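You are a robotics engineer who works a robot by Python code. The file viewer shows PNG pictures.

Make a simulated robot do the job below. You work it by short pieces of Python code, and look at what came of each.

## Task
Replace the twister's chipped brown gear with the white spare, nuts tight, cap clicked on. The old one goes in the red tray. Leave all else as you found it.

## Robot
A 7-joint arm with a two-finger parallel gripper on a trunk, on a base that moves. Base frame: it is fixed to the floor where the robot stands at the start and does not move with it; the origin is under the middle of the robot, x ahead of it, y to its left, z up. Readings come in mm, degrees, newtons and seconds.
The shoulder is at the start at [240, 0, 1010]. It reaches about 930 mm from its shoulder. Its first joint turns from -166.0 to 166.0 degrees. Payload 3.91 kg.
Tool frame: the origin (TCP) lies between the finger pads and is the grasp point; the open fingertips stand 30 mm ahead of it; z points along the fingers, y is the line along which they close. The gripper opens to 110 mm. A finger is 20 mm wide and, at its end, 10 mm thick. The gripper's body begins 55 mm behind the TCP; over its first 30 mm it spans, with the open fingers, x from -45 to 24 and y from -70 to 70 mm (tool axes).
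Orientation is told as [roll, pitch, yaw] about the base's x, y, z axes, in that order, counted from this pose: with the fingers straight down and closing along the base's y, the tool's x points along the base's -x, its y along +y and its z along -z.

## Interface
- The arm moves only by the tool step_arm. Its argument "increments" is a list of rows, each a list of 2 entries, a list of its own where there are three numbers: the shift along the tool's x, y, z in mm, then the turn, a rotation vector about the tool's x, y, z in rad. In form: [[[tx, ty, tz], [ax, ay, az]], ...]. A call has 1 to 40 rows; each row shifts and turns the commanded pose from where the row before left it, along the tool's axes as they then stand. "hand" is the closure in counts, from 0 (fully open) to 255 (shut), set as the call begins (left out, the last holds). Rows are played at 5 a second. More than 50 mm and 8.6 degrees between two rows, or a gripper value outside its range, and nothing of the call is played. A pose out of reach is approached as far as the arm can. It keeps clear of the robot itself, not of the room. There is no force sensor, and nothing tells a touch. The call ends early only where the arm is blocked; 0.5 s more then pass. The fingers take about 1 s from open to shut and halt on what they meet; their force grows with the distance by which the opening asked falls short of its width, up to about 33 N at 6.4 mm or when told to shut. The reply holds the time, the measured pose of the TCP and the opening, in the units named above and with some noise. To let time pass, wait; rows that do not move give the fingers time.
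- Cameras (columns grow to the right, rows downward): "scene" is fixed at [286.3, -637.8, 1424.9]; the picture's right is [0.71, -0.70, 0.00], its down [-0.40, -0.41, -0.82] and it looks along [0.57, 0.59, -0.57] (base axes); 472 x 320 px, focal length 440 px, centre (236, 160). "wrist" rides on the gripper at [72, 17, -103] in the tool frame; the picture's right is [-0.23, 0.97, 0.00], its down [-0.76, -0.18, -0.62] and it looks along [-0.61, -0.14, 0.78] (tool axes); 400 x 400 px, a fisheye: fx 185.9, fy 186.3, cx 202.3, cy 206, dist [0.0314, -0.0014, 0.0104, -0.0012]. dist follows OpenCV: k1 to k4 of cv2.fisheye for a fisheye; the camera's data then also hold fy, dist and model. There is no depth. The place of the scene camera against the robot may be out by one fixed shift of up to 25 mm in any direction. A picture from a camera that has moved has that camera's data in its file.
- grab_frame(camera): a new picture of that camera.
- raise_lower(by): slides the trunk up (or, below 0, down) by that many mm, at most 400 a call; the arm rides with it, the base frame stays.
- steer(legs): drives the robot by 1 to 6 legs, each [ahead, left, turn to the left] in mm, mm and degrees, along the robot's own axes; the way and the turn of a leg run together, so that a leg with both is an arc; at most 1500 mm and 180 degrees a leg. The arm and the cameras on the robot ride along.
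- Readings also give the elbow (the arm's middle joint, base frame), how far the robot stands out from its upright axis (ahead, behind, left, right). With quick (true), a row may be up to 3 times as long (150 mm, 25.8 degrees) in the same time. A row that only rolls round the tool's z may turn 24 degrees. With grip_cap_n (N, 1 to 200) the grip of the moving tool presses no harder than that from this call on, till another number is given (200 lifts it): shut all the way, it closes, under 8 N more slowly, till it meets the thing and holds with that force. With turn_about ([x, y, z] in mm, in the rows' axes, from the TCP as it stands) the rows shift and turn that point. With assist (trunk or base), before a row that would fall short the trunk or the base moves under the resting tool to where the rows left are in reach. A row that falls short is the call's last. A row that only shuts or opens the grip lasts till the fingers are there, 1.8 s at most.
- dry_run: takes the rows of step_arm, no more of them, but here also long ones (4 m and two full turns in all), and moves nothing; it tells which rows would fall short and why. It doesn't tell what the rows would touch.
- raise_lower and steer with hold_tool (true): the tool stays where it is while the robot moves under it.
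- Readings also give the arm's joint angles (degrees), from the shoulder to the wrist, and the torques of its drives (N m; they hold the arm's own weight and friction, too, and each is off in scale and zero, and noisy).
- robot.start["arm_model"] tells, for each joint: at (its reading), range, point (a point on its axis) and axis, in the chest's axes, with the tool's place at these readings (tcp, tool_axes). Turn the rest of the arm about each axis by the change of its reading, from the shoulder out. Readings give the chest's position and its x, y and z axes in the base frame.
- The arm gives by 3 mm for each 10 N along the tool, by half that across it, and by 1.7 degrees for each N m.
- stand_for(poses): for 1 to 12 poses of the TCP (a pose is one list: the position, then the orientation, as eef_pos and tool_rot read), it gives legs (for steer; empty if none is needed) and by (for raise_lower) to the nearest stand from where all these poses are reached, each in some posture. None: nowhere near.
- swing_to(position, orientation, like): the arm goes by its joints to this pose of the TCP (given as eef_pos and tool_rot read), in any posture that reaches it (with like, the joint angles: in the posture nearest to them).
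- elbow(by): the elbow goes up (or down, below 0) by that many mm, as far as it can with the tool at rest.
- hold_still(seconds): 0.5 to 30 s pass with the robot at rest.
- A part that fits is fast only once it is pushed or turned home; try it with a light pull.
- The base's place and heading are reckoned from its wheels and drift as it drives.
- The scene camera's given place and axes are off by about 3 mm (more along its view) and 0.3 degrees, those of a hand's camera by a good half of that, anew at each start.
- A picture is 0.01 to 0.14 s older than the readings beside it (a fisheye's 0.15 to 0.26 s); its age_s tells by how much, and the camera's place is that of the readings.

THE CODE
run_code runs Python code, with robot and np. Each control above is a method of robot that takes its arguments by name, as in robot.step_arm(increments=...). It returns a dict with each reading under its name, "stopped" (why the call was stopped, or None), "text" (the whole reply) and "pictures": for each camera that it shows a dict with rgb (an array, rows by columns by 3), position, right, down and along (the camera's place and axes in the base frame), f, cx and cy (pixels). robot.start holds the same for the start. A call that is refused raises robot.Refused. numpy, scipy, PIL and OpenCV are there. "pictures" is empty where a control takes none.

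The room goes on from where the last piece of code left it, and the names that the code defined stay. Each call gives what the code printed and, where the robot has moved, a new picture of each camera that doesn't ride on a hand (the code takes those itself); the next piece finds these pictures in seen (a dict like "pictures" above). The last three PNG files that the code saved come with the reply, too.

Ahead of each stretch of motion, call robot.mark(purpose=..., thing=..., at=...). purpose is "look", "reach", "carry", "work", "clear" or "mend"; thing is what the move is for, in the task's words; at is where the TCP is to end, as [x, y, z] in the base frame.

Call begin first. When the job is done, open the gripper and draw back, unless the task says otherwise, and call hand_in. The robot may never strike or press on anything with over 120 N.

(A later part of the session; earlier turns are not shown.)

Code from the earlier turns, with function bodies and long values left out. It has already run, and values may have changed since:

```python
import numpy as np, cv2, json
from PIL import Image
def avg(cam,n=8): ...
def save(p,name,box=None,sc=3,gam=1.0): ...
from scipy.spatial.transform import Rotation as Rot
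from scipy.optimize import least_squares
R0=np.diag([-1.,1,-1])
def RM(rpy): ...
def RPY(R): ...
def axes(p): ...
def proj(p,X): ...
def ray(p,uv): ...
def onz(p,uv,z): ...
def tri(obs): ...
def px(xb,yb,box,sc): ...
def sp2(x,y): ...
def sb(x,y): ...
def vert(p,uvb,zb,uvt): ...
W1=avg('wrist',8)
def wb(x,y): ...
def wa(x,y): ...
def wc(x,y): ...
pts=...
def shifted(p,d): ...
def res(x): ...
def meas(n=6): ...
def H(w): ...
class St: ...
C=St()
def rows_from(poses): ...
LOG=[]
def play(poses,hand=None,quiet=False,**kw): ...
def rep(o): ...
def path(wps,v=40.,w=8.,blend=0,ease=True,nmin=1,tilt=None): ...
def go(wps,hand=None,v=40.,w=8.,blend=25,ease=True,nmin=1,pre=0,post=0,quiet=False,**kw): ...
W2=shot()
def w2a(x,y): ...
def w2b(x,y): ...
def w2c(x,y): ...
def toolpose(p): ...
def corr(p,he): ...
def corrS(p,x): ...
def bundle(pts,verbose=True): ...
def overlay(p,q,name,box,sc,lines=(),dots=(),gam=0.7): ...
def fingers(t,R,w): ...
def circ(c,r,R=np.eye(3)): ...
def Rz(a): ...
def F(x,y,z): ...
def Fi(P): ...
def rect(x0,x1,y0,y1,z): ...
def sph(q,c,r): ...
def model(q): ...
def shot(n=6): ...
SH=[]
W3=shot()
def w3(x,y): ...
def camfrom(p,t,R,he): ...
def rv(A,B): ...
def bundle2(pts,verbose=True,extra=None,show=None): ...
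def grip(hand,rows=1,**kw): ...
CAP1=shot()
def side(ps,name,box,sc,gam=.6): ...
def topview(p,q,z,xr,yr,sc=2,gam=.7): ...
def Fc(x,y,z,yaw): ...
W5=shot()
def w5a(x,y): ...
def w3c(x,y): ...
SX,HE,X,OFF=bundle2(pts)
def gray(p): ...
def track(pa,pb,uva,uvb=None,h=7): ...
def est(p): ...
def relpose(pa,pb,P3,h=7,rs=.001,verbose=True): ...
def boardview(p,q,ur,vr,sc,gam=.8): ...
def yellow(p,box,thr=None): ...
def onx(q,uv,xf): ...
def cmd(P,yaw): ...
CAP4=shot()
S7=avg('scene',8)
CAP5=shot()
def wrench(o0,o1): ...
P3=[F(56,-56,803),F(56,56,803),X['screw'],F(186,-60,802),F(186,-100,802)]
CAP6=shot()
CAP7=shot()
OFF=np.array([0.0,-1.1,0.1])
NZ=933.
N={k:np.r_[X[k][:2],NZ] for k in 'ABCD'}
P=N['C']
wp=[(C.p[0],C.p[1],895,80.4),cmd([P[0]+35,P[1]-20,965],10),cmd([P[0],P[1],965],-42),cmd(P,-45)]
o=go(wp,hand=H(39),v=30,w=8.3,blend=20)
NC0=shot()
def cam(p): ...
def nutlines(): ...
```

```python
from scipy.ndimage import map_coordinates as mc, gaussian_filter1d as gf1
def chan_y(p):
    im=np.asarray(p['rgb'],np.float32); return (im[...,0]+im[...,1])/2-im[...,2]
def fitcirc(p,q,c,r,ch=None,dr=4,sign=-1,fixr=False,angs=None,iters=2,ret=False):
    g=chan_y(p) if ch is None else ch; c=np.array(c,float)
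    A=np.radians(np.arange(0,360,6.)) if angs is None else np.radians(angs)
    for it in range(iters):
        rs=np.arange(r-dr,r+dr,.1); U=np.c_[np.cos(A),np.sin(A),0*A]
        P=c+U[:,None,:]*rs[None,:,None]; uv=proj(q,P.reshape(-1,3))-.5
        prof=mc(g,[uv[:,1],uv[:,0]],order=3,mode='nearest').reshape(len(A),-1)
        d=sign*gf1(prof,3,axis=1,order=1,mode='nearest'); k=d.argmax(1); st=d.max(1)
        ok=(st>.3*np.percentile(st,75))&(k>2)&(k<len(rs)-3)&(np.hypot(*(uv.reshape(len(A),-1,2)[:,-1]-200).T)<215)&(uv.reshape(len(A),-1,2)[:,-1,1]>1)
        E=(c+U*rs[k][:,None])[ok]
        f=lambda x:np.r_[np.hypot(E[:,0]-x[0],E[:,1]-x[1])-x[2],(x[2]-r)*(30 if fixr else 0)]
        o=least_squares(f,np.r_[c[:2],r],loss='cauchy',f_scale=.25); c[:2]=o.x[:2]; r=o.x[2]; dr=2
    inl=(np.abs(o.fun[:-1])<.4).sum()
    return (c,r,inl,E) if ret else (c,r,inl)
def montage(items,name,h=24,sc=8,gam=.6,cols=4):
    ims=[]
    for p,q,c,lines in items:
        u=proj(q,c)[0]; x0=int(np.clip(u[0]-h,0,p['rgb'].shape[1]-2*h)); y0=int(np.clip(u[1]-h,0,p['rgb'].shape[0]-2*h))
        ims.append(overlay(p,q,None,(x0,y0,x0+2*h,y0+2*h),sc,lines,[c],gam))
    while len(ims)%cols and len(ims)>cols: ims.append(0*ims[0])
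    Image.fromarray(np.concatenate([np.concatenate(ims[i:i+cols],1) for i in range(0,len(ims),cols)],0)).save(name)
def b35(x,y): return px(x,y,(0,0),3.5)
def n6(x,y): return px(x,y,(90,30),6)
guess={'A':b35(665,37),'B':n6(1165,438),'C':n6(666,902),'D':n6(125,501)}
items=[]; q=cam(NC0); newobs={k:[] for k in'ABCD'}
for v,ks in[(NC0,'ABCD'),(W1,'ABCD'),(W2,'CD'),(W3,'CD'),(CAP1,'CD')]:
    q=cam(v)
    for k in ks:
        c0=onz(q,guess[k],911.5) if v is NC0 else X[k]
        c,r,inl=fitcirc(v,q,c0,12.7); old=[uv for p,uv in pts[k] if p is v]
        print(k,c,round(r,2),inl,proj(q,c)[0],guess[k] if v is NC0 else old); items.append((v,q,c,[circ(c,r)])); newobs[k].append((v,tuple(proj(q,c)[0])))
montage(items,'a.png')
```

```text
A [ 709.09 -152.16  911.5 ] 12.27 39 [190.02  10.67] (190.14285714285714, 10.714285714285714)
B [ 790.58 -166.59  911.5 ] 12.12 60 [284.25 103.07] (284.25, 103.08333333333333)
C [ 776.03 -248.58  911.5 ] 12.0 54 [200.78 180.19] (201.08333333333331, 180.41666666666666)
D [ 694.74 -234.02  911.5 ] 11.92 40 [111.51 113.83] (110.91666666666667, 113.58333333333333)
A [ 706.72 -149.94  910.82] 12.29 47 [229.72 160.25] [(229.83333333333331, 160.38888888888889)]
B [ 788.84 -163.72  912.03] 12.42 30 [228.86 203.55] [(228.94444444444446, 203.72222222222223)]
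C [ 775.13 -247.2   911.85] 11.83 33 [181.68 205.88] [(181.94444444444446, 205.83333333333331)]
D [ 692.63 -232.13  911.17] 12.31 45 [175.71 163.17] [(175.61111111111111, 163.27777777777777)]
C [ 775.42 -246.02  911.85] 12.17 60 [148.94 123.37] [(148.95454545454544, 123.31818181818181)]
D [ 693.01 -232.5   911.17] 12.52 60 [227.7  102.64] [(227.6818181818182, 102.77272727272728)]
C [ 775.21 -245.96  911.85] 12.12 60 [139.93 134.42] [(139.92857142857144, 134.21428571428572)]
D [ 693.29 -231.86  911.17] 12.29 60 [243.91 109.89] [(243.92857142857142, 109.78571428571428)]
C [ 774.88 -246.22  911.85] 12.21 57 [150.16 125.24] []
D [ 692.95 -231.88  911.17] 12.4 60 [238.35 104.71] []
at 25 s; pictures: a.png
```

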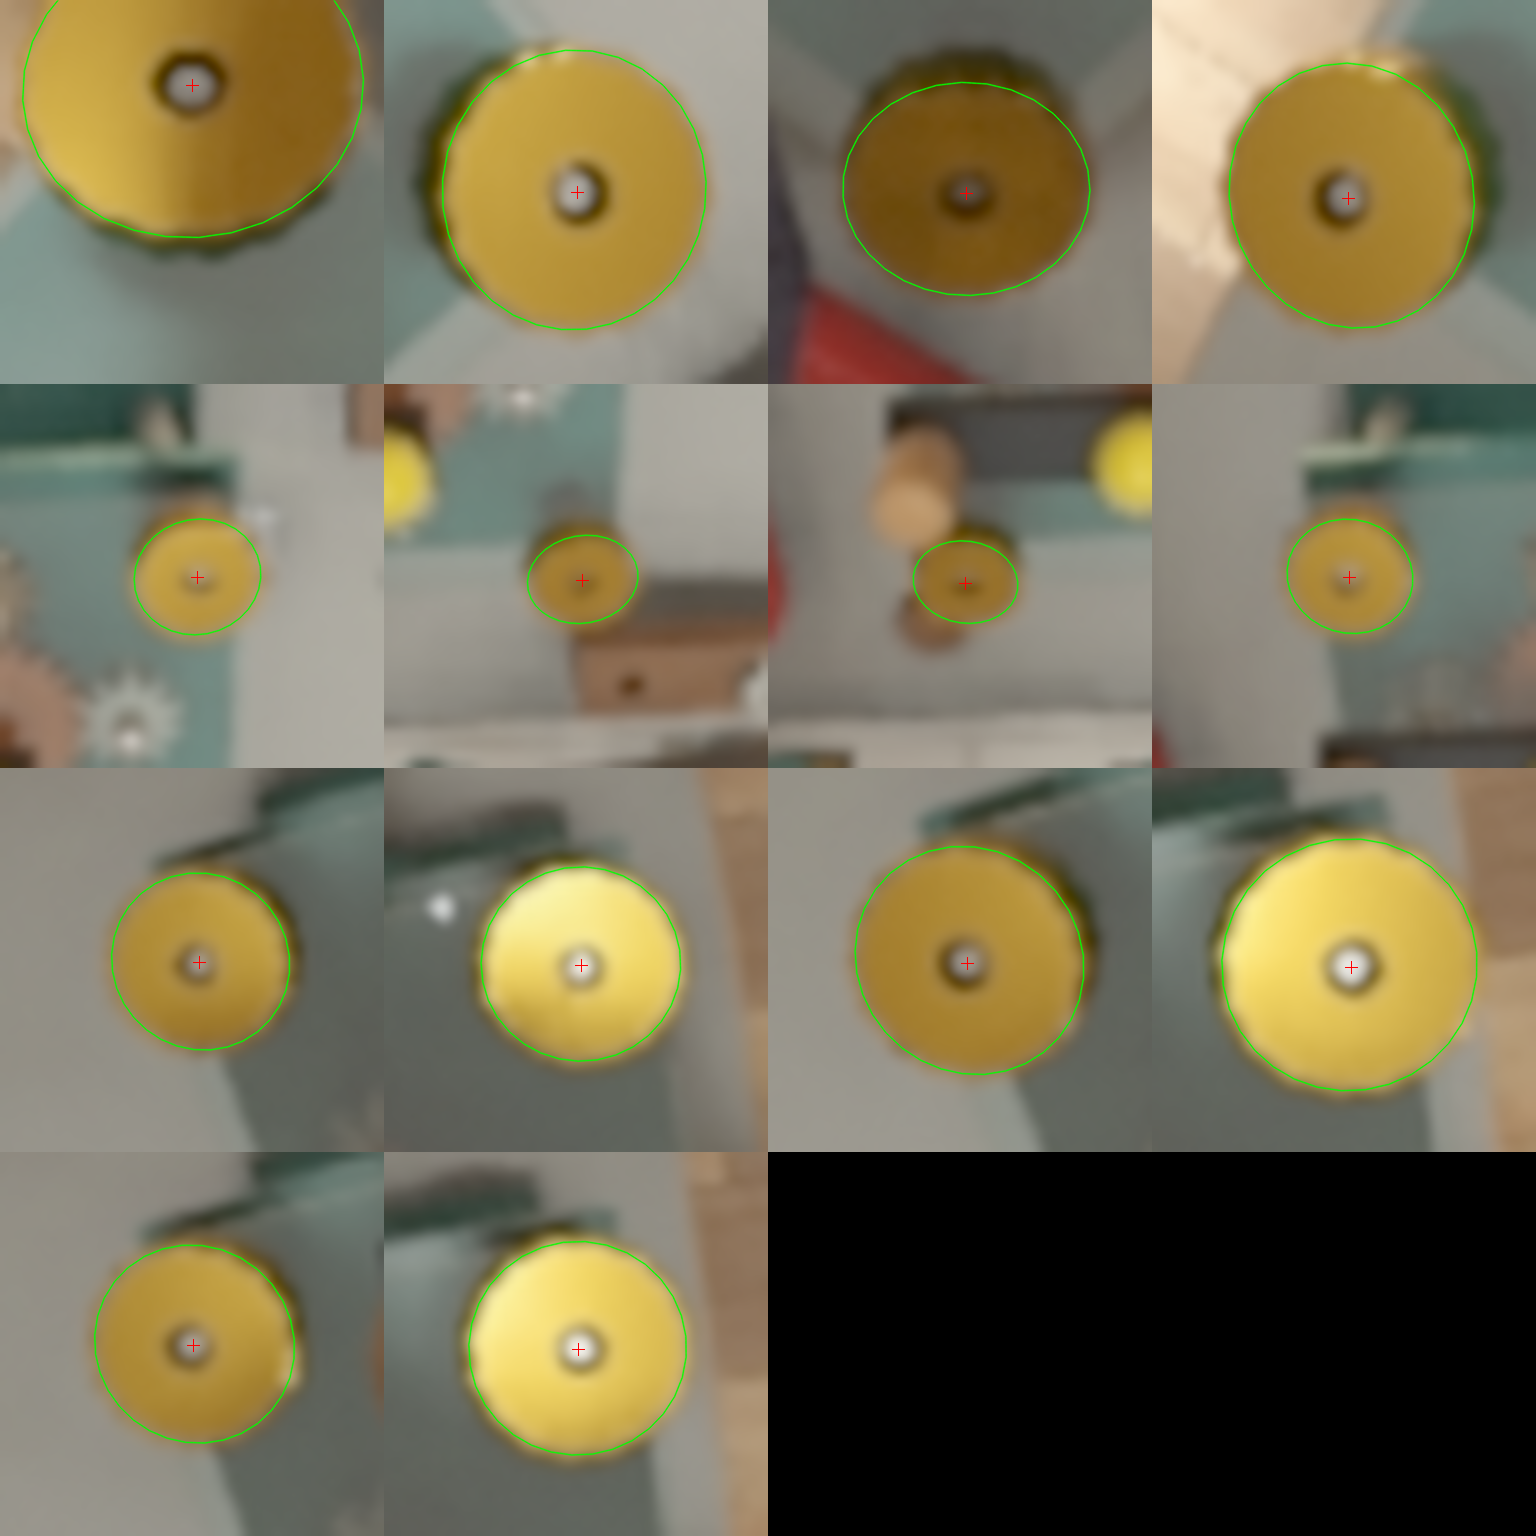

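```python
for k in'ABCD':
    pts[k].append((NC0,guess[k]))
    for v,uv in newobs[k]:
        if v is CAP1: pts[k].append((v,uv))
pts['r5'].append((NC0,n6(1384,665))); pts['r3'].append((NC0,b35(1286,350)))
pts['pin1'].append((NC0,b35(951,118))); pts['pin2'].append((NC0,b35(1037,45)))
pts['gtopN'].append((NC0,n6(435,259))); pts['gtopL'].append((NC0,n6(815,233)))
pts.pop('screwL')
pts['B']=[o_ for o_ in pts['B'] if o_[0] is not W5]
def sq(XX,he):
    A_,B_,C_,D_=[XX[k] for k in'ABCD']; n=np.linalg.norm
    return np.r_[(A_+C_-B_-D_)/.2,(n(A_-B_)-n(B_-C_))/.2,(n(A_-C_)-n(B_-D_))/.2,(A_[2]-B_[2])/.2,(A_[2]-D_[2])/.2]
SX,HE,X,OFF2=bundle2(pts,extra=sq)
O=np.mean([X[k] for k in 'ABCD'],0); print(O,np.linalg.norm(X['A']-X['B']))
print('nut in tool',NC0['bR'].T@(X['C']-NC0['bt']))
```

```text
scene [-12.61   4.16 -13.68] [ 0.09 -0.32 -0.1 ] he [-1.93 -0.16 -0.04] [ 0.15 -0.05  0.08] sd [0.4  0.35 1.2 ] off [-0.44 -1.02  0.02] [-0.06  0.02  0.09] rms 0.7140701190238256
view 0 [ 554.5   -11.53 1069.07] [-0.01  0.02  0.03] -cmd None []
view 1 [ 651.05 -180.58 1069.31] [-0.08 -0.01 -0.06] -cmd [-0.15 -1.18  0.11] []
view 2 [ 774.46 -245.43  933.07] [  0.05  -0.12 -44.79] -cmd [-0.73 -0.36  0.17] []
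view 3 [ 735.43 -198.48 1001.76] [ 0.07  0.08 79.89] -cmd [-0.57 -1.48 -0.24] [('r5', array([-0.1, -0.7])), ('gtopL', array([-0.1,  0.6]))]
view 4 [ 741.26 -198.65  951.22] [ 0.03  0.08 80.52] -cmd [-0.74 -0.35 -0.08] []
view 5 [ 741.91 -199.39  981.45] [ 0.03  0.05 80.51] -cmd [-0.09 -1.09  0.45] []
view 6 [ 888.53 -219.26  847.85] [ 0.05  0.1  80.55] -cmd [-0.42 -1.64 -0.26] []
h1 [737.59  45.44 810.75] [1.15 1.27 2.29]
h2 [730.17   2.43 810.61] [1.02 1.03 2.14]
h3 [722.71 -39.8  810.14] [0.89 0.86 2.04]
h4 [715.65 -81.94 810.06] [0.82 0.74 1.97]
A [ 706.88 -150.33  910.23] [0.34 0.42 1.39]
B [ 789.47 -164.68  910.31] [0.37 0.38 1.39]
C [ 775.15 -247.33  910.52] [0.33 0.32 1.39]
D [ 692.5  -233.01  910.34] [0.34 0.31 1.38]
cap [ 740.9  -199.39  928.03] [0.37 0.43 1.51]
knob [ 732.58 -243.45  941.86] [0.37 0.36 1.54]
r5 [ 887.07 -155.41  840.93] [1.15 0.64 1.92]
r3 [901.15 -71.4  841.34] [2.01 1.38 2.56]
gtopN [ 710.91 -193.69  899.6 ] [0.34 0.34 1.47]
gtopL [ 745.7  -169.38  898.61] [0.34 0.39 1.6 ]
disc [ 866.35 -296.09  807.49] [0.5  0.49 1.66]
baseA [ 695.93 -135.55  803.08] [0.73 0.65 1.92]
baseD [ 677.69 -243.85  803.86] [0.75 0.62 1.95]
topA [ 697.44 -135.44  874.87] [0.8  0.68 1.93]
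topD [ 677.91 -243.65  879.66] [0.43 0.41 1.62]
screw [ 729.33 -265.14  805.27] [0.44 0.41 1.41]
topC [ 785.49 -261.64  877.86] [0.38 0.38 1.29]
rail1a [ 669.01 -327.64  811.62] [0.57 0.6  1.76]
rail1b [ 747.28 -340.75  811.26] [0.63 0.63 1.81]
rail2b [ 737.02 -399.85  811.91] [0.67 0.78 1.76]
rail2a [ 658.91 -386.26  810.18] [0.81 0.8  1.91]
pin1 [770.17 -91.28 801.98] [0.56 0.71 1.91]
pin2 [776.93 -49.73 804.26] [0.56 0.91 1.84]
pin3 [783.75  -6.63 803.58] [0.86 1.06 1.93]
pin4 [791.47  35.35 804.06] [1.32 1.23 2.28]
tabC [ 739.85 -276.68  803.31] [0.49 0.43 1.43]
[ 741.   -198.84  910.35] 83.82575169552383
nut in tool [-1.78 -0.89 22.56]
at 25 s; pictures: none, as the robot has not moved
```

```python
def spin(yaw1,dz=0,hand=None,dxy=(0,0),step=23.5,start=(8,16),end=(14,6),**kw):
    tot=yaw1-C.yaw; A=abs(tot); rest=A-sum(start)-sum(end)
    if rest>0:
        n=int(np.ceil(rest/step)); st=list(start)+[rest/n]*n+list(end)
    else:
        n=int(np.ceil(A/10)); st=[A/n]*n
    u=np.cumsum(st)/A; d=np.array([dxy[0],dxy[1],dz]); p0=C.p.copy(); y0=C.yaw
    o=play([(p0+d*a,RM([0,0,y0+tot*a])) for a in u],hand,**kw); C.yaw=yaw1
    return o
d=X['C']-NC0['bt']
robot.mark(purpose='reach',thing='nut (far right)',at=list(np.r_[X['C'][:2],933]))
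o=go([(C.p[0]+d[0],C.p[1]+d[1],932.5,-45)],ease=False)
robot.mark(purpose='work',thing='nut (far right)',at=list(np.r_[X['C'][:2],934]))
o=grip(255)
NC1=shot(); NC1['loaded']=True
o=spin(275,dz=1.5)
NC2=shot(); NC2['loaded']=True
side([NC1,NC2],'a.png',(160,135,245,215),9,.6)
save(NC2,'b.png',None,3.5,.6)
```

```text
t 25.6 pos [776.5, -247.7, 933.1] rot [0.1, -0.2, -45.2] err [ 0.62 -0.73  0.6 ] [-0.07 -0.21 -0.2 ] grip 38.4 
   q [-46.7, 98.8, 76.7, 111.4, 76.9, 98.8, 158.3] tq [0.53, 15.23, -7.72, -1.46, 0.12, -0.01, -0.02] chest z 1009.2
t 26.4 pos [776.4, -247.8, 933.2] rot [0.1, -0.2, -45.3] err [ 0.52 -0.83  0.7 ] [-0.07 -0.21 -0.3 ] grip 23.2 
   q [-46.7, 98.8, 76.7, 111.4, 76.9, 98.8, 158.4] tq [-0.07, 15.87, -7.33, -1.64, 0.11, -0.06, -0.02] chest z 1009.2
cam-derived tcp [ 773.83 -249.4   932.53] rpy [ -0.05  -0.25 -45.29] minus cmd [-2.05 -2.43  0.03] cam-in-tool from reading [  73.26   14.5  -102.23]
t 30.5 pos [774.6, -249.0, 932.8] rot [-0.2, 0.0, -85.0] err [-1.28 -2.03 -1.2 ] [-0.02  0.2   0.  ] grip 23.2 
   q [-48.8, 111.8, 85.0, 111.2, 67.8, 86.7, -157.8] tq [-1.74, 16.18, -8.66, -4.01, 0.42, 0.47, -0.01] chest z 1010.1
cam-derived tcp [ 774.69 -248.53  932.72] rpy [ -0.18  -0.05 -85.06] minus cmd [-1.19 -1.56 -1.28] cam-in-tool from reading [  73.03   17.37 -102.86]
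at 31 s; pictures: scene, a.png, b.png
```

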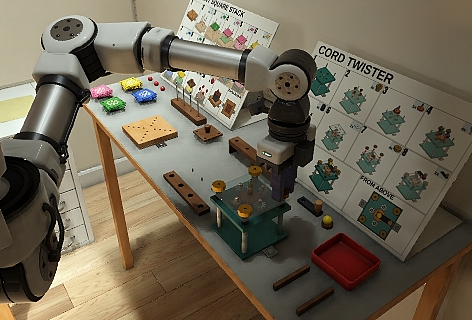

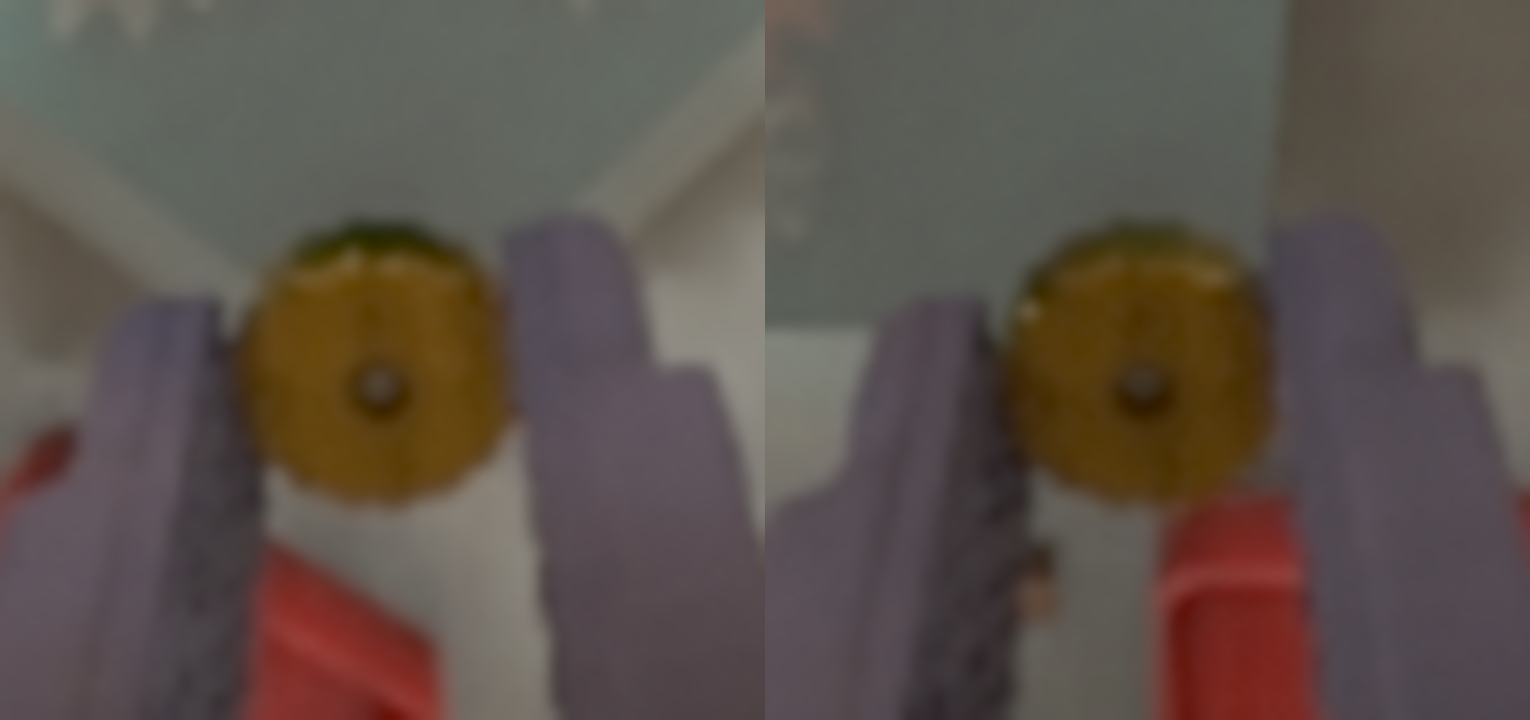

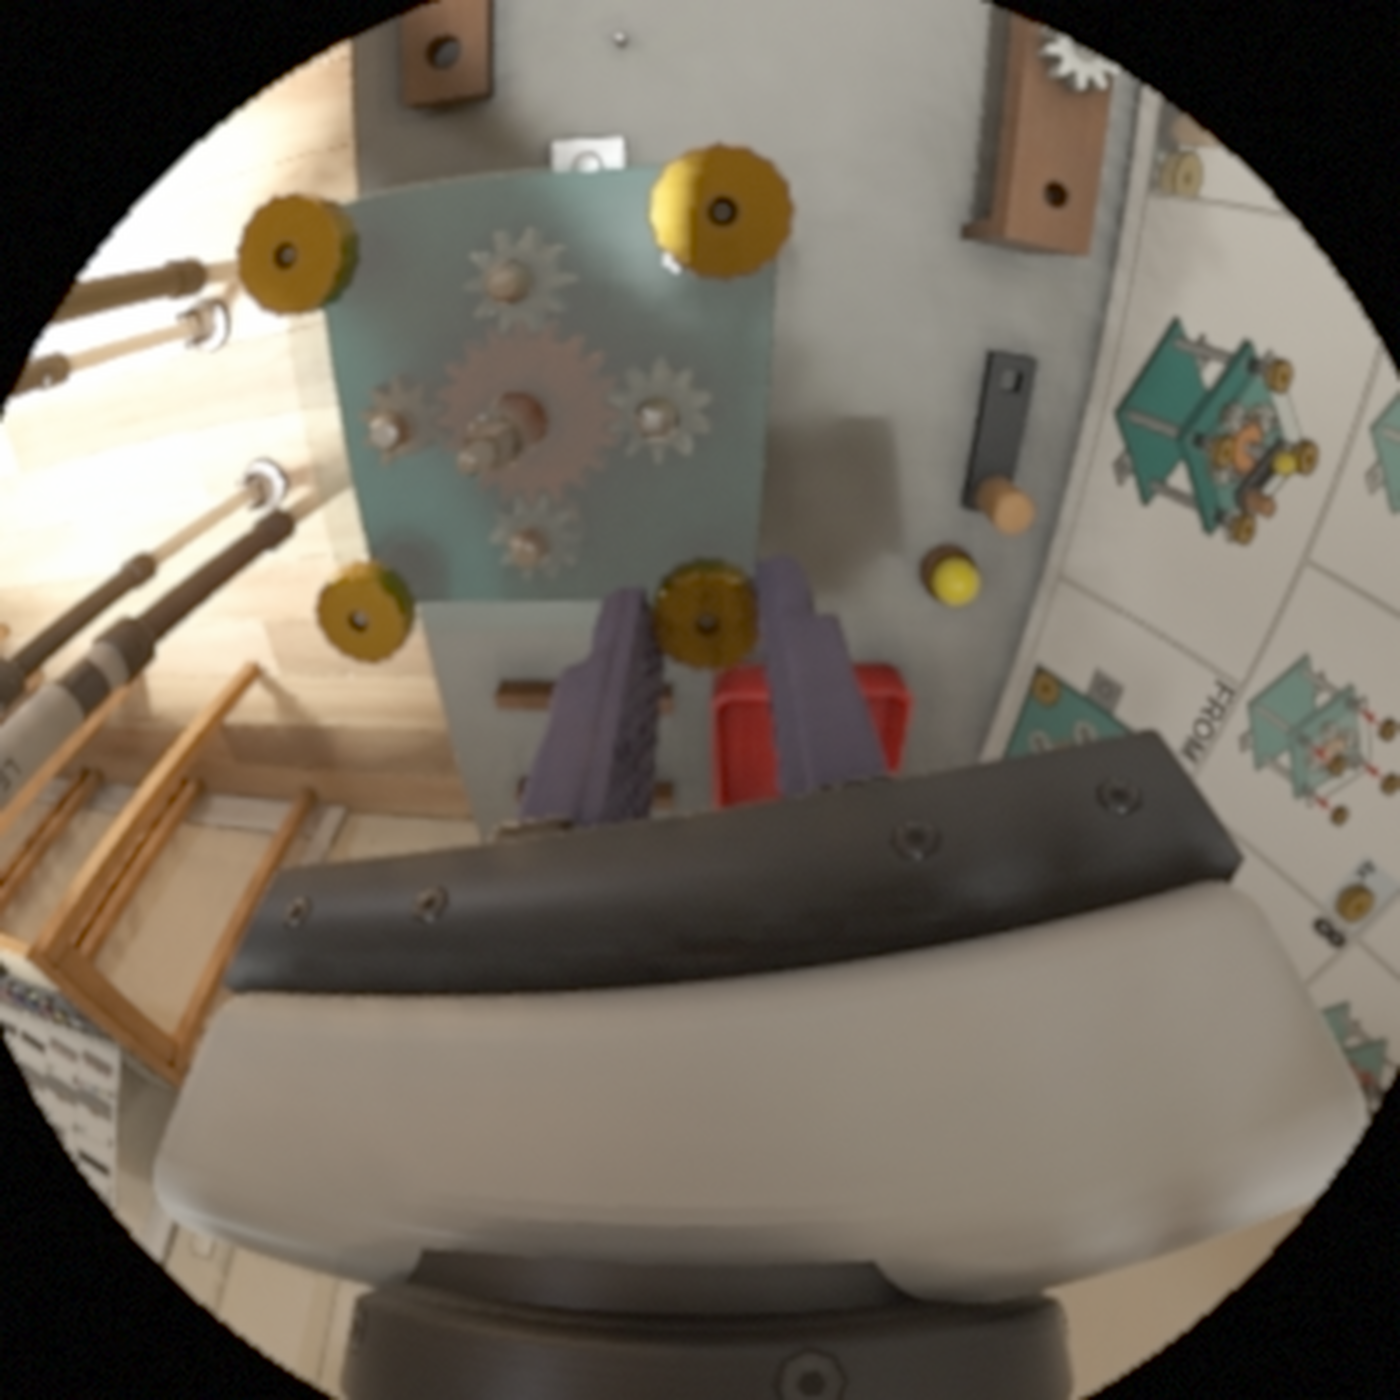

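```python
def solve_pose(p,P3,U,t0,R0_,rs=.0012,ts=3,w=None):
    P3=np.array(P3);U=np.array(U); w=np.ones(len(P3)) if w is None else np.array(w)
    def f(x): return np.r_[((proj(camfrom(p,t0+x[:3],Rot.from_rotvec(x[3:]/300).as_matrix()@R0_,HE),P3)-U)*w[:,None]).ravel()/.2,x[3:]/300/rs,x[:3]/ts]
    o=least_squares(f,np.zeros(6),loss='soft_l1'); return t0+o.x[:3],Rot.from_rotvec(o.x[3:]/300).as_matrix()@R0_,o.fun[:2*len(P3)]*.2
def Rmeas(p): return Rot.from_matrix([p['R'],RM(p['rread']),p['cR']]).mean(weights=[1,1,.5 if p.get('loaded') else 1.5]).as_matrix()
def locate(p,keys,extra=(),verbose=True):
    t=(p['t']+p['read']+p['cp']+OFF)/3; R=R00=Rmeas(p); t0=t.copy()
    for it in range(2):
        q=camfrom(p,t,R,HE); P3=[];U=[]
        for k in keys:
            c,r,inl=fitcirc(p,q,X[k],12.2)
            if inl>=25: P3.append(X[k]); U.append(proj(q,c)[0])
        for a,b in extra: P3.append(a);U.append(b)
        t,R,e=solve_pose(p,P3,U,t0,R00)
    p['bt'],p['bR']=t,R; p['q']=camfrom(p,t,R,HE)
    if verbose: print('located',t,RPY(R),'-cmd',t-p['cp'],'res',e)
    return t,R
def inhand_nut(p,z=22.3):
    q=camfrom(p,np.zeros(3),R0,HE); c,r,inl=fitcirc(p,q,[0,0,-z],12.1,angs=np.r_[-50:51:4,130:231:4].astype(float),fixr=False); return R0.T@c,round(r,2),inl,proj(q,c)[0]
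for v in(NC0,NC1,NC2): locate(v,'ABD'); print('   in hand',inhand_nut(v),' seated nut in tool',v['bR'].T@(X['C']-v['bt']))
```

```text
located [ 774.33 -245.49  933.36] [  0.06  -0.11 -44.88] -cmd [-0.86 -0.42  0.46] res [-0.12  0.07  0.13 -0.04  0.03 -0.03]
   in hand (array([-1.39, -1.45, 22.3 ]), np.float64(12.2), np.int64(45), array([200.51, 180.18]))  seated nut in tool [-1.84 -0.76 22.85]
located [ 774.93 -247.9   932.44] [  0.03  -0.18 -45.26] -cmd [-0.96 -0.93 -0.06] res [-0.07  0.06  0.08  0.09 -0.01 -0.21]
   in hand (array([ 0.66,  0.13, 22.3 ]), np.float64(12.49), np.int64(44), array([201.87, 177.57]))  seated nut in tool [ 0.32  0.55 21.92]
located [ 775.06 -247.83  934.15] [ -0.15  -0.02 -84.98] -cmd [-0.83 -0.86  0.15] res [ 0.01 -0.34 -0.23 -0.02  1.32  0.83]
   in hand (array([ 0.75,  0.41, 22.3 ]), np.float64(12.72), np.int64(36), array([202.2, 177.4]))  seated nut in tool [ 0.49  0.2  23.63]
at 31 s; pictures: none, as the robot has not moved
```

```python
RN=12.25
def fitnut(p,q,c,r=RN,dr=3):
    d=np.array(c)[:2]-q['position'][:2]; a0=np.degrees(np.arctan2(d[1],d[0])); span=110 if np.linalg.norm(d)>25 else 178
    return fitcirc(p,q,c,r,angs=a0+np.arange(-span,span+1,4.),fixr=True,dr=dr)
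def locate(p,keys,extra=(),verbose=True):
    t=(p['t']+p['read']+p['cp']+OFF)/3; R=R00=Rmeas(p); t0=t.copy()
    for it in range(2):
        q=camfrom(p,t,R,HE); P3=[];U=[];used=[]
        for k in keys:
            c,r,inl=fitnut(p,q,X[k])
            if inl>=22: P3.append(X[k]); U.append(proj(q,c)[0]); used.append(k)
        for a,b in extra: P3.append(a);U.append(b)
        t,R,e=solve_pose(p,P3,U,t0,R00)
    p['bt'],p['bR']=t,R; p['q']=camfrom(p,t,R,HE); p['nutuv']=dict(zip(used,U))
    if verbose: print('located',t,RPY(R),'-cmd',t-p['cp'],used,'res',e)
    return t,R
for v in(NC0,NC1,NC2): locate(v,'ABD'); print(' seated nut in tool',v['bR'].T@(X['C']-v['bt']))
montage([(v,v['q'],X[k],[circ(X[k],RN)]) for v in(NC1,NC2) for k in 'ABDC'],'a.png')
```

```text
located [ 774.26 -245.56  933.46] [  0.04  -0.12 -44.91] -cmd [-0.94 -0.49  0.56] ['A', 'B', 'D'] res [ 0.1   0.45  0.08 -0.23 -0.32 -0.01]
 seated nut in tool [-1.83 -0.64 22.95]
located [ 774.63 -247.92  932.85] [  0.02  -0.18 -45.28] -cmd [-1.25 -0.95  0.35] ['B', 'D'] res [-0.01  0.13 -0.03 -0.13]
 seated nut in tool [ 0.12  0.77 22.33]
located [ 774.88 -247.84  934.72] [ -0.16  -0.04 -85.04] -cmd [-1.   -0.86  0.72] ['A', 'B', 'D'] res [ 0.32 -0.23 -0.11  0.01 -0.09  0.46]
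 seated nut in tool [ 0.5   0.38 24.2 ]
at 31 s; pictures: a.png
```

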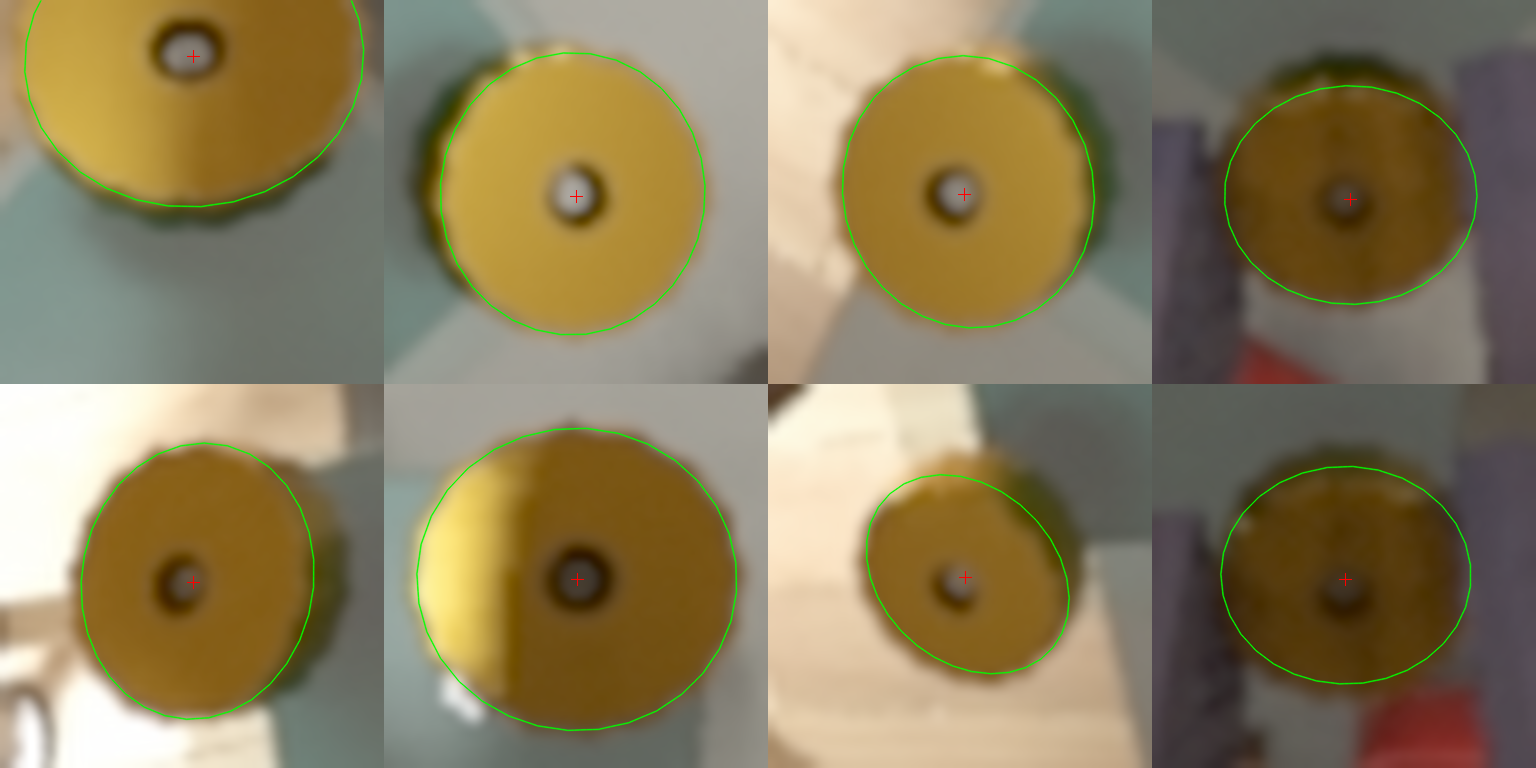

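```python
def fithole(p,q,c,r=2.6):
    g=np.log(np.asarray(p['rgb'],np.float32)[...,0]+5); gy=chan_y(p); c=np.array(c,float)
    A=np.radians(np.arange(0,360,15.)); U=np.c_[np.cos(A),np.sin(A),0*A]
    def S(g,cc,rr): uv=proj(q,cc+U*rr)-.5; return mc(g,[uv[:,1],uv[:,0]],order=1,mode='nearest')
    best=None
    for dx in np.arange(-3,3.01,.5):
        for dy in np.arange(-3,3.01,.5):
            cc=c+[dx,dy,0]; s_=np.mean(np.minimum(S(g,cc,3.8)-S(g,cc,2.0),.8))+np.mean(S(gy,cc,4.5)-S(gy,cc,1))/150
            if best is None or s_>best[0]: best=(s_,cc)
    c=best[1]
    for it in range(3):
        rs=np.arange(1.7,4.2,.04); P=c+U[:,None,:]*rs[None,:,None]; uv=proj(q,P.reshape(-1,3))-.5
        prof=mc(np.exp(g),[uv[:,1],uv[:,0]],order=3,mode='nearest').reshape(len(A),-1)
        d=gf1(prof,3,axis=1,order=1,mode='nearest'); k=d.argmax(1); E=c+U*rs[k][:,None]
        o=least_squares(lambda x:np.hypot(E[:,0]-x[0],E[:,1]-x[1])-x[2],np.r_[c[:2],r],loss='cauchy',f_scale=.15); c[:2]=o.x[:2]
    return c,o.x[2],(np.abs(o.fun)<.25).sum()
def inview(q,P,m=8):
    u=proj(q,P)[0]; return m<u[0]<400-m and m<u[1]<215 and np.hypot(*(u-[202,206]))<222-m
def locate(p,keys,extra=(),verbose=True):
    t=(p['t']+p['read']+p['cp']+OFF)/3; R=R00=Rmeas(p); t0=t.copy()
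    for it in range(2):
        q=camfrom(p,t,R,HE); P3=[];U=[];used=[];rr=[]
        for k in keys:
            if not inview(q,X[k],5): continue
            c,r,inl=fithole(p,q,X[k])
            if inl>=15 and 2.2<r<3.3: P3.append(X[k]); U.append(proj(q,c)[0]); used.append(k); rr.append(r)
        for a,b in extra: P3.append(a);U.append(b)
        t,R,e=solve_pose(p,P3,U,t0,R00)
    p['bt'],p['bR']=t,R; p['q']=camfrom(p,t,R,HE); p['nutuv']=dict(zip(used,U))
    if verbose: print('located',t,RPY(R),'-cmd',t-p['cp'],used,np.array(rr),'res',e)
    return t,R
def inhand(p,z=22.3):
    q=camfrom(p,np.zeros(3),R0,HE); c,r,inl=fithole(p,q,[0,0,-z]); return R0.T@c,round(r,2),inl,proj(q,c)[0]
for v in(NC0,NC1,NC2): locate(v,'ABD'); print(' seated nut in tool',v['bR'].T@(X['C']-v['bt']),inhand(v))
montage([(v,v['q'],X[k],[circ(X[k],RN),circ(X[k],2.7)]) for v in(NC1,NC2) for k in 'ABDC'],'a.png')
```

```text
located [ 774.53 -245.36  932.87] [  0.06  -0.11 -44.85] -cmd [-0.67 -0.29 -0.03] ['A', 'B', 'D'] [2.72 2.82 2.78] res [-0.17 -0.04  0.06 -0.03  0.17  0.06]
 seated nut in tool [-1.79 -0.99 22.36] (array([-1.61, -1.19, 22.3 ]), np.float64(2.87), np.int64(24), array([200.89, 180.35]))
located [ 775.11 -247.81  932.  ] [  0.03  -0.18 -45.24] -cmd [-0.78 -0.83 -0.5 ] ['A', 'B', 'D'] [2.69 2.81 2.8 ] res [-0.06 -0.06 -0.01  0.06  0.08 -0.01]
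 seated nut in tool [ 0.37  0.35 21.48] (array([ 0.07,  0.19, 22.3 ]), np.float64(2.95), np.int64(23), array([202.13, 178.19]))
located [ 774.9  -247.68  932.57] [ -0.15  -0.01 -84.97] -cmd [-0.98 -0.71 -1.43] ['A', 'B', 'D'] [2.73 2.6  2.83] res [-0.04 -0.04 -0.08 -0.05  0.28  0.08]
 seated nut in tool [ 0.33  0.34 22.05] (array([ 0.05,  0.3 , 22.3 ]), np.float64(2.85), np.int64(23), array([202.27, 178.19]))
at 31 s; pictures: a.png
```

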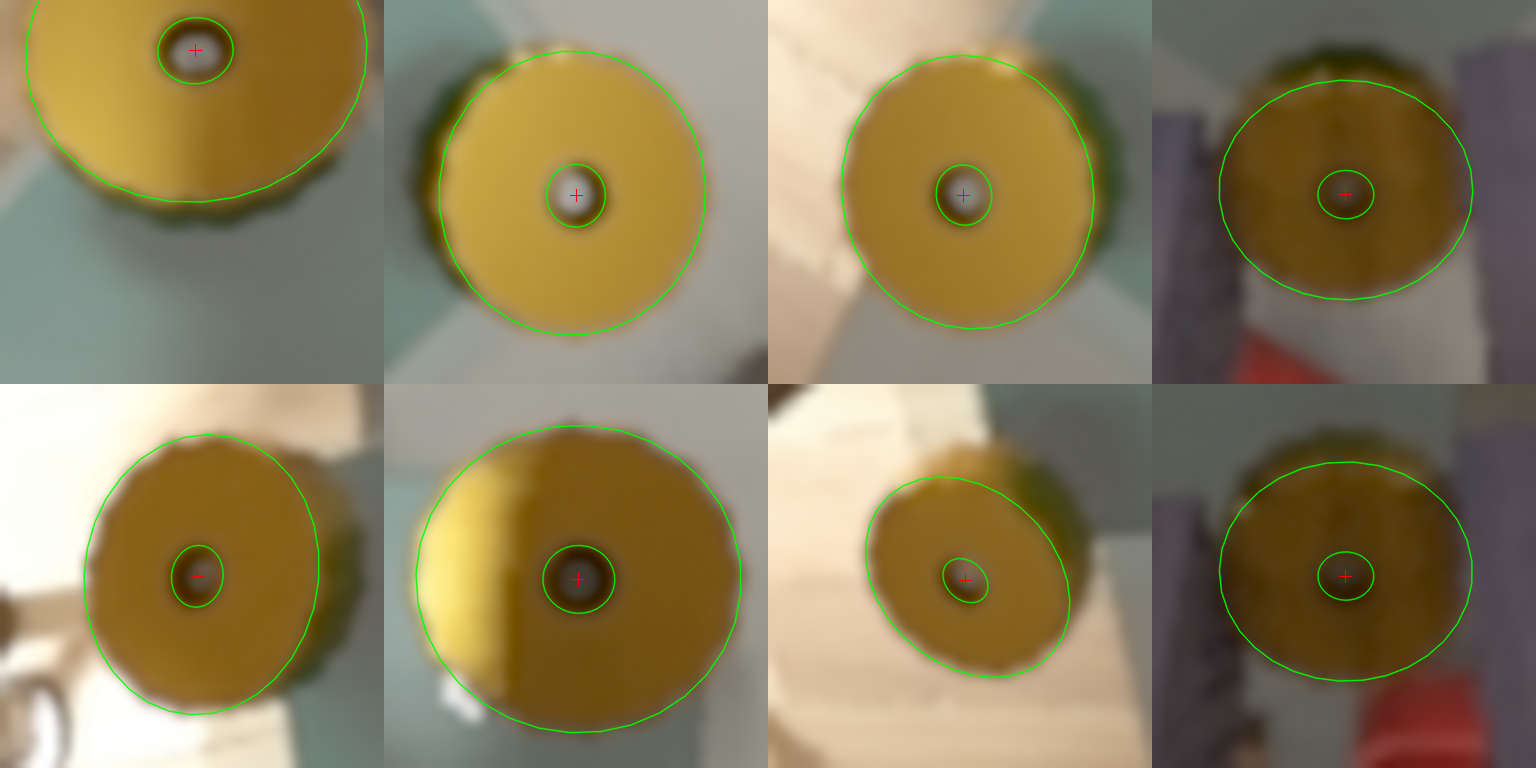

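```python
def spin(yaw1,dz=0,hand=None,dxy=(0,0),step=23.5,start=(8,16),end=(14,6),pre=0,**kw):
    tot=yaw1-C.yaw; A=abs(tot); rest=A-sum(start)-sum(end)
    if rest>0:
        n=int(np.ceil(rest/step)); st=list(start)+[rest/n]*n+list(end)
    else:
        n=int(np.ceil(A/10)); st=[A/n]*n
    u=np.r_[np.zeros(pre),np.cumsum(st)/A]; d=np.array([dxy[0],dxy[1],dz]); p0=C.p.copy(); y0=C.yaw
    o=play([(p0+d*a,RM([0,0,y0+tot*a])) for a in u],hand,**kw); C.yaw=yaw1
    return o
def qshot(loaded=True):
    p=avg('wrist',5); p['cp']=C.p.copy(); p['cR']=C.R.copy(); p['t'],p['R']=toolpose(p)
    o=LOG[-1][2]; p['read']=np.array(o['eef_pos']); p['rread']=np.array(o['tool_rot']); p['grip']=o['grip_width']; p['loaded']=loaded; SH.append(p); return p
robot.mark(purpose='work',thing='nut (far right)',at=list(np.r_[X['C'][:2],935]))
o=spin(-45,dz=-1.0,dxy=(-.4,0),hand=H(33),pre=1)
v=qshot(False); locate(v,'ABD'); print(inhand(v)); NC3=v
for i,(yw,dz) in enumerate([(62,2.2),(169,.25),(275,.25)]):
    o=spin(yw,dz=dz,hand=255,pre=1 if i==0 else 0)
    v=qshot(); locate(v,'ABD'); print(inhand(v))
    if v['bt'][2]-v['cp'][2]>-.7: print('seems free'); break
side(SH[-3:],'a.png',(160,135,245,215),6,.6)
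```

```text
t 35.4 pos [775.7, -247.0, 932.7] rot [-0.1, 0.2, -44.9] err [ 0.22 -0.03 -0.3 ] [0.07 0.21 0.1 ] grip 33.8 
   q [-46.5, 98.0, 76.3, 111.3, 77.4, 99.8, 157.9] tq [0.21, 15.65, -7.52, -0.98, 0.14, -0.21, -0.12] chest z 1010.7
located [ 775.09 -247.16  933.2 ] [ -0.05   0.05 -44.93] -cmd [-0.39 -0.19  0.2 ] ['A', 'B', 'D'] [2.71 2.81 2.79] res [-0.12 -0.08  0.02 -0.01  0.18  0.08]
(array([-0.34, -0.21, 22.3 ]), np.float64(2.63), np.int64(22), array([201.74, 178.74]))
t 37.8 pos [775.3, -246.9, 932.9] rot [-0.1, 0.1, 62.1] err [-0.18  0.07 -2.3 ] [-0.14 -0.04  0.1 ] grip 23.9 
   q [-48.4, 107.7, 82.5, 111.4, 70.8, 90.1, 53.6] tq [0.63, 16.96, -9.59, -3.61, 0.36, -0.81, -0.09] chest z 1010.7
located [ 776.78 -244.84  934.25] [-0.1   0.07 62.02] -cmd [ 1.3   2.13 -0.95] ['A', 'D'] [2.61 2.86] res [-3.7   0.03  0.2  -0.04]
(array([-1.09,  0.08, 22.3 ]), np.float64(2.48), np.int64(20), array([202.33, 179.47]))
t 39.6 pos [774.9, -247.9, 932.1] rot [-0.1, -0.2, 169.2] err [-0.58 -0.93 -3.35] [0.14 0.18 0.2 ] grip 23.9 
   q [-48.4, 108.4, 82.6, 111.1, 70.1, 90.2, -53.2] tq [0.08, 16.6, -9.4, -3.21, 0.0, -0.38, -0.1] chest z 1007.9
located [ 778.94 -247.67  931.94] [ -0.06  -0.21 169.11] -cmd [ 3.46 -0.69 -3.51] ['B'] [2.85] res [-0.   -0.01]
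(array([-1.08,  0.02, 22.3 ]), np.float64(2.63), np.int64(24), array([202.25, 179.48]))
t 41.3 pos [775.0, -248.0, 932.4] rot [-0.2, 0.0, -84.8] err [-0.48 -1.03 -3.3 ] [-0.02  0.2   0.2 ] grip 23.9 
   q [-48.7, 110.7, 84.0, 111.2, 68.5, 87.9, -158.5] tq [-0.64, 16.67, -8.62, -2.81, -0.13, 0.31, -0.07] chest z 1009.1
located [ 775.26 -246.96  932.75] [ -0.16  -0.05 -87.25] -cmd [-0.23  0.01 -2.95] ['A', 'B', 'D'] [2.7  2.59 2.87] res [ 0.02 -0.28  0.03  0.33 -0.17 -0.01]
(array([-1.04, -0.04, 22.3 ]), np.float64(2.61), np.int64(19), array([202.17, 179.46]))
at 41 s; pictures: scene, a.png
```

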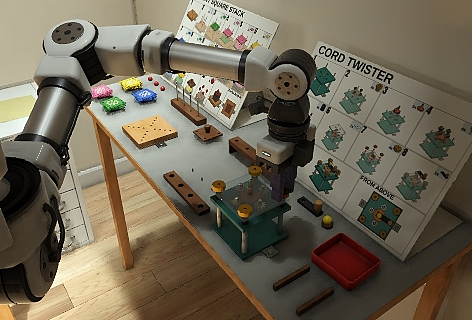

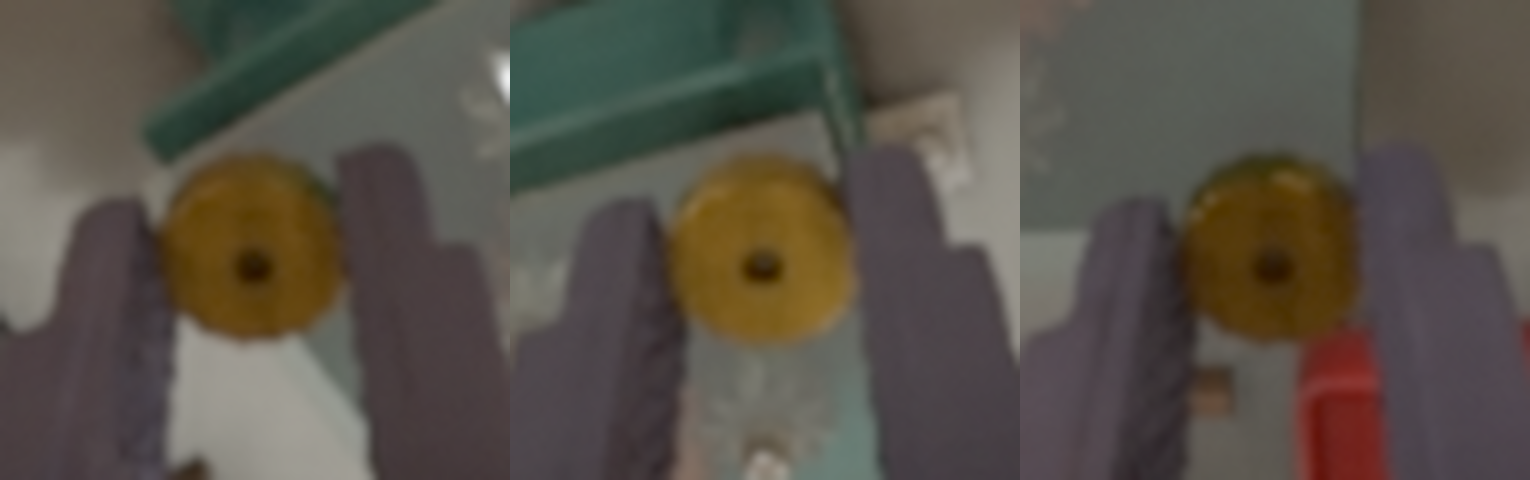

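```python
v=SH[-1]
side([NC2,v],'a.png',(50,0,300,220),3,.6)
S8=avg('scene',8); side([S7,S8],'b.png',(200,155,300,265),7,.7)
ia=NC2['rgb'].mean(2); ib=v['rgb'].mean(2); im=np.stack([ia/ia.mean(),ib/ib.mean(),ib/ib.mean()],2)*90
save(im,'c.png',(50,0,330,220),5,.8)
```

```text
at 41 s; pictures: a.png, b.png, c.png
```

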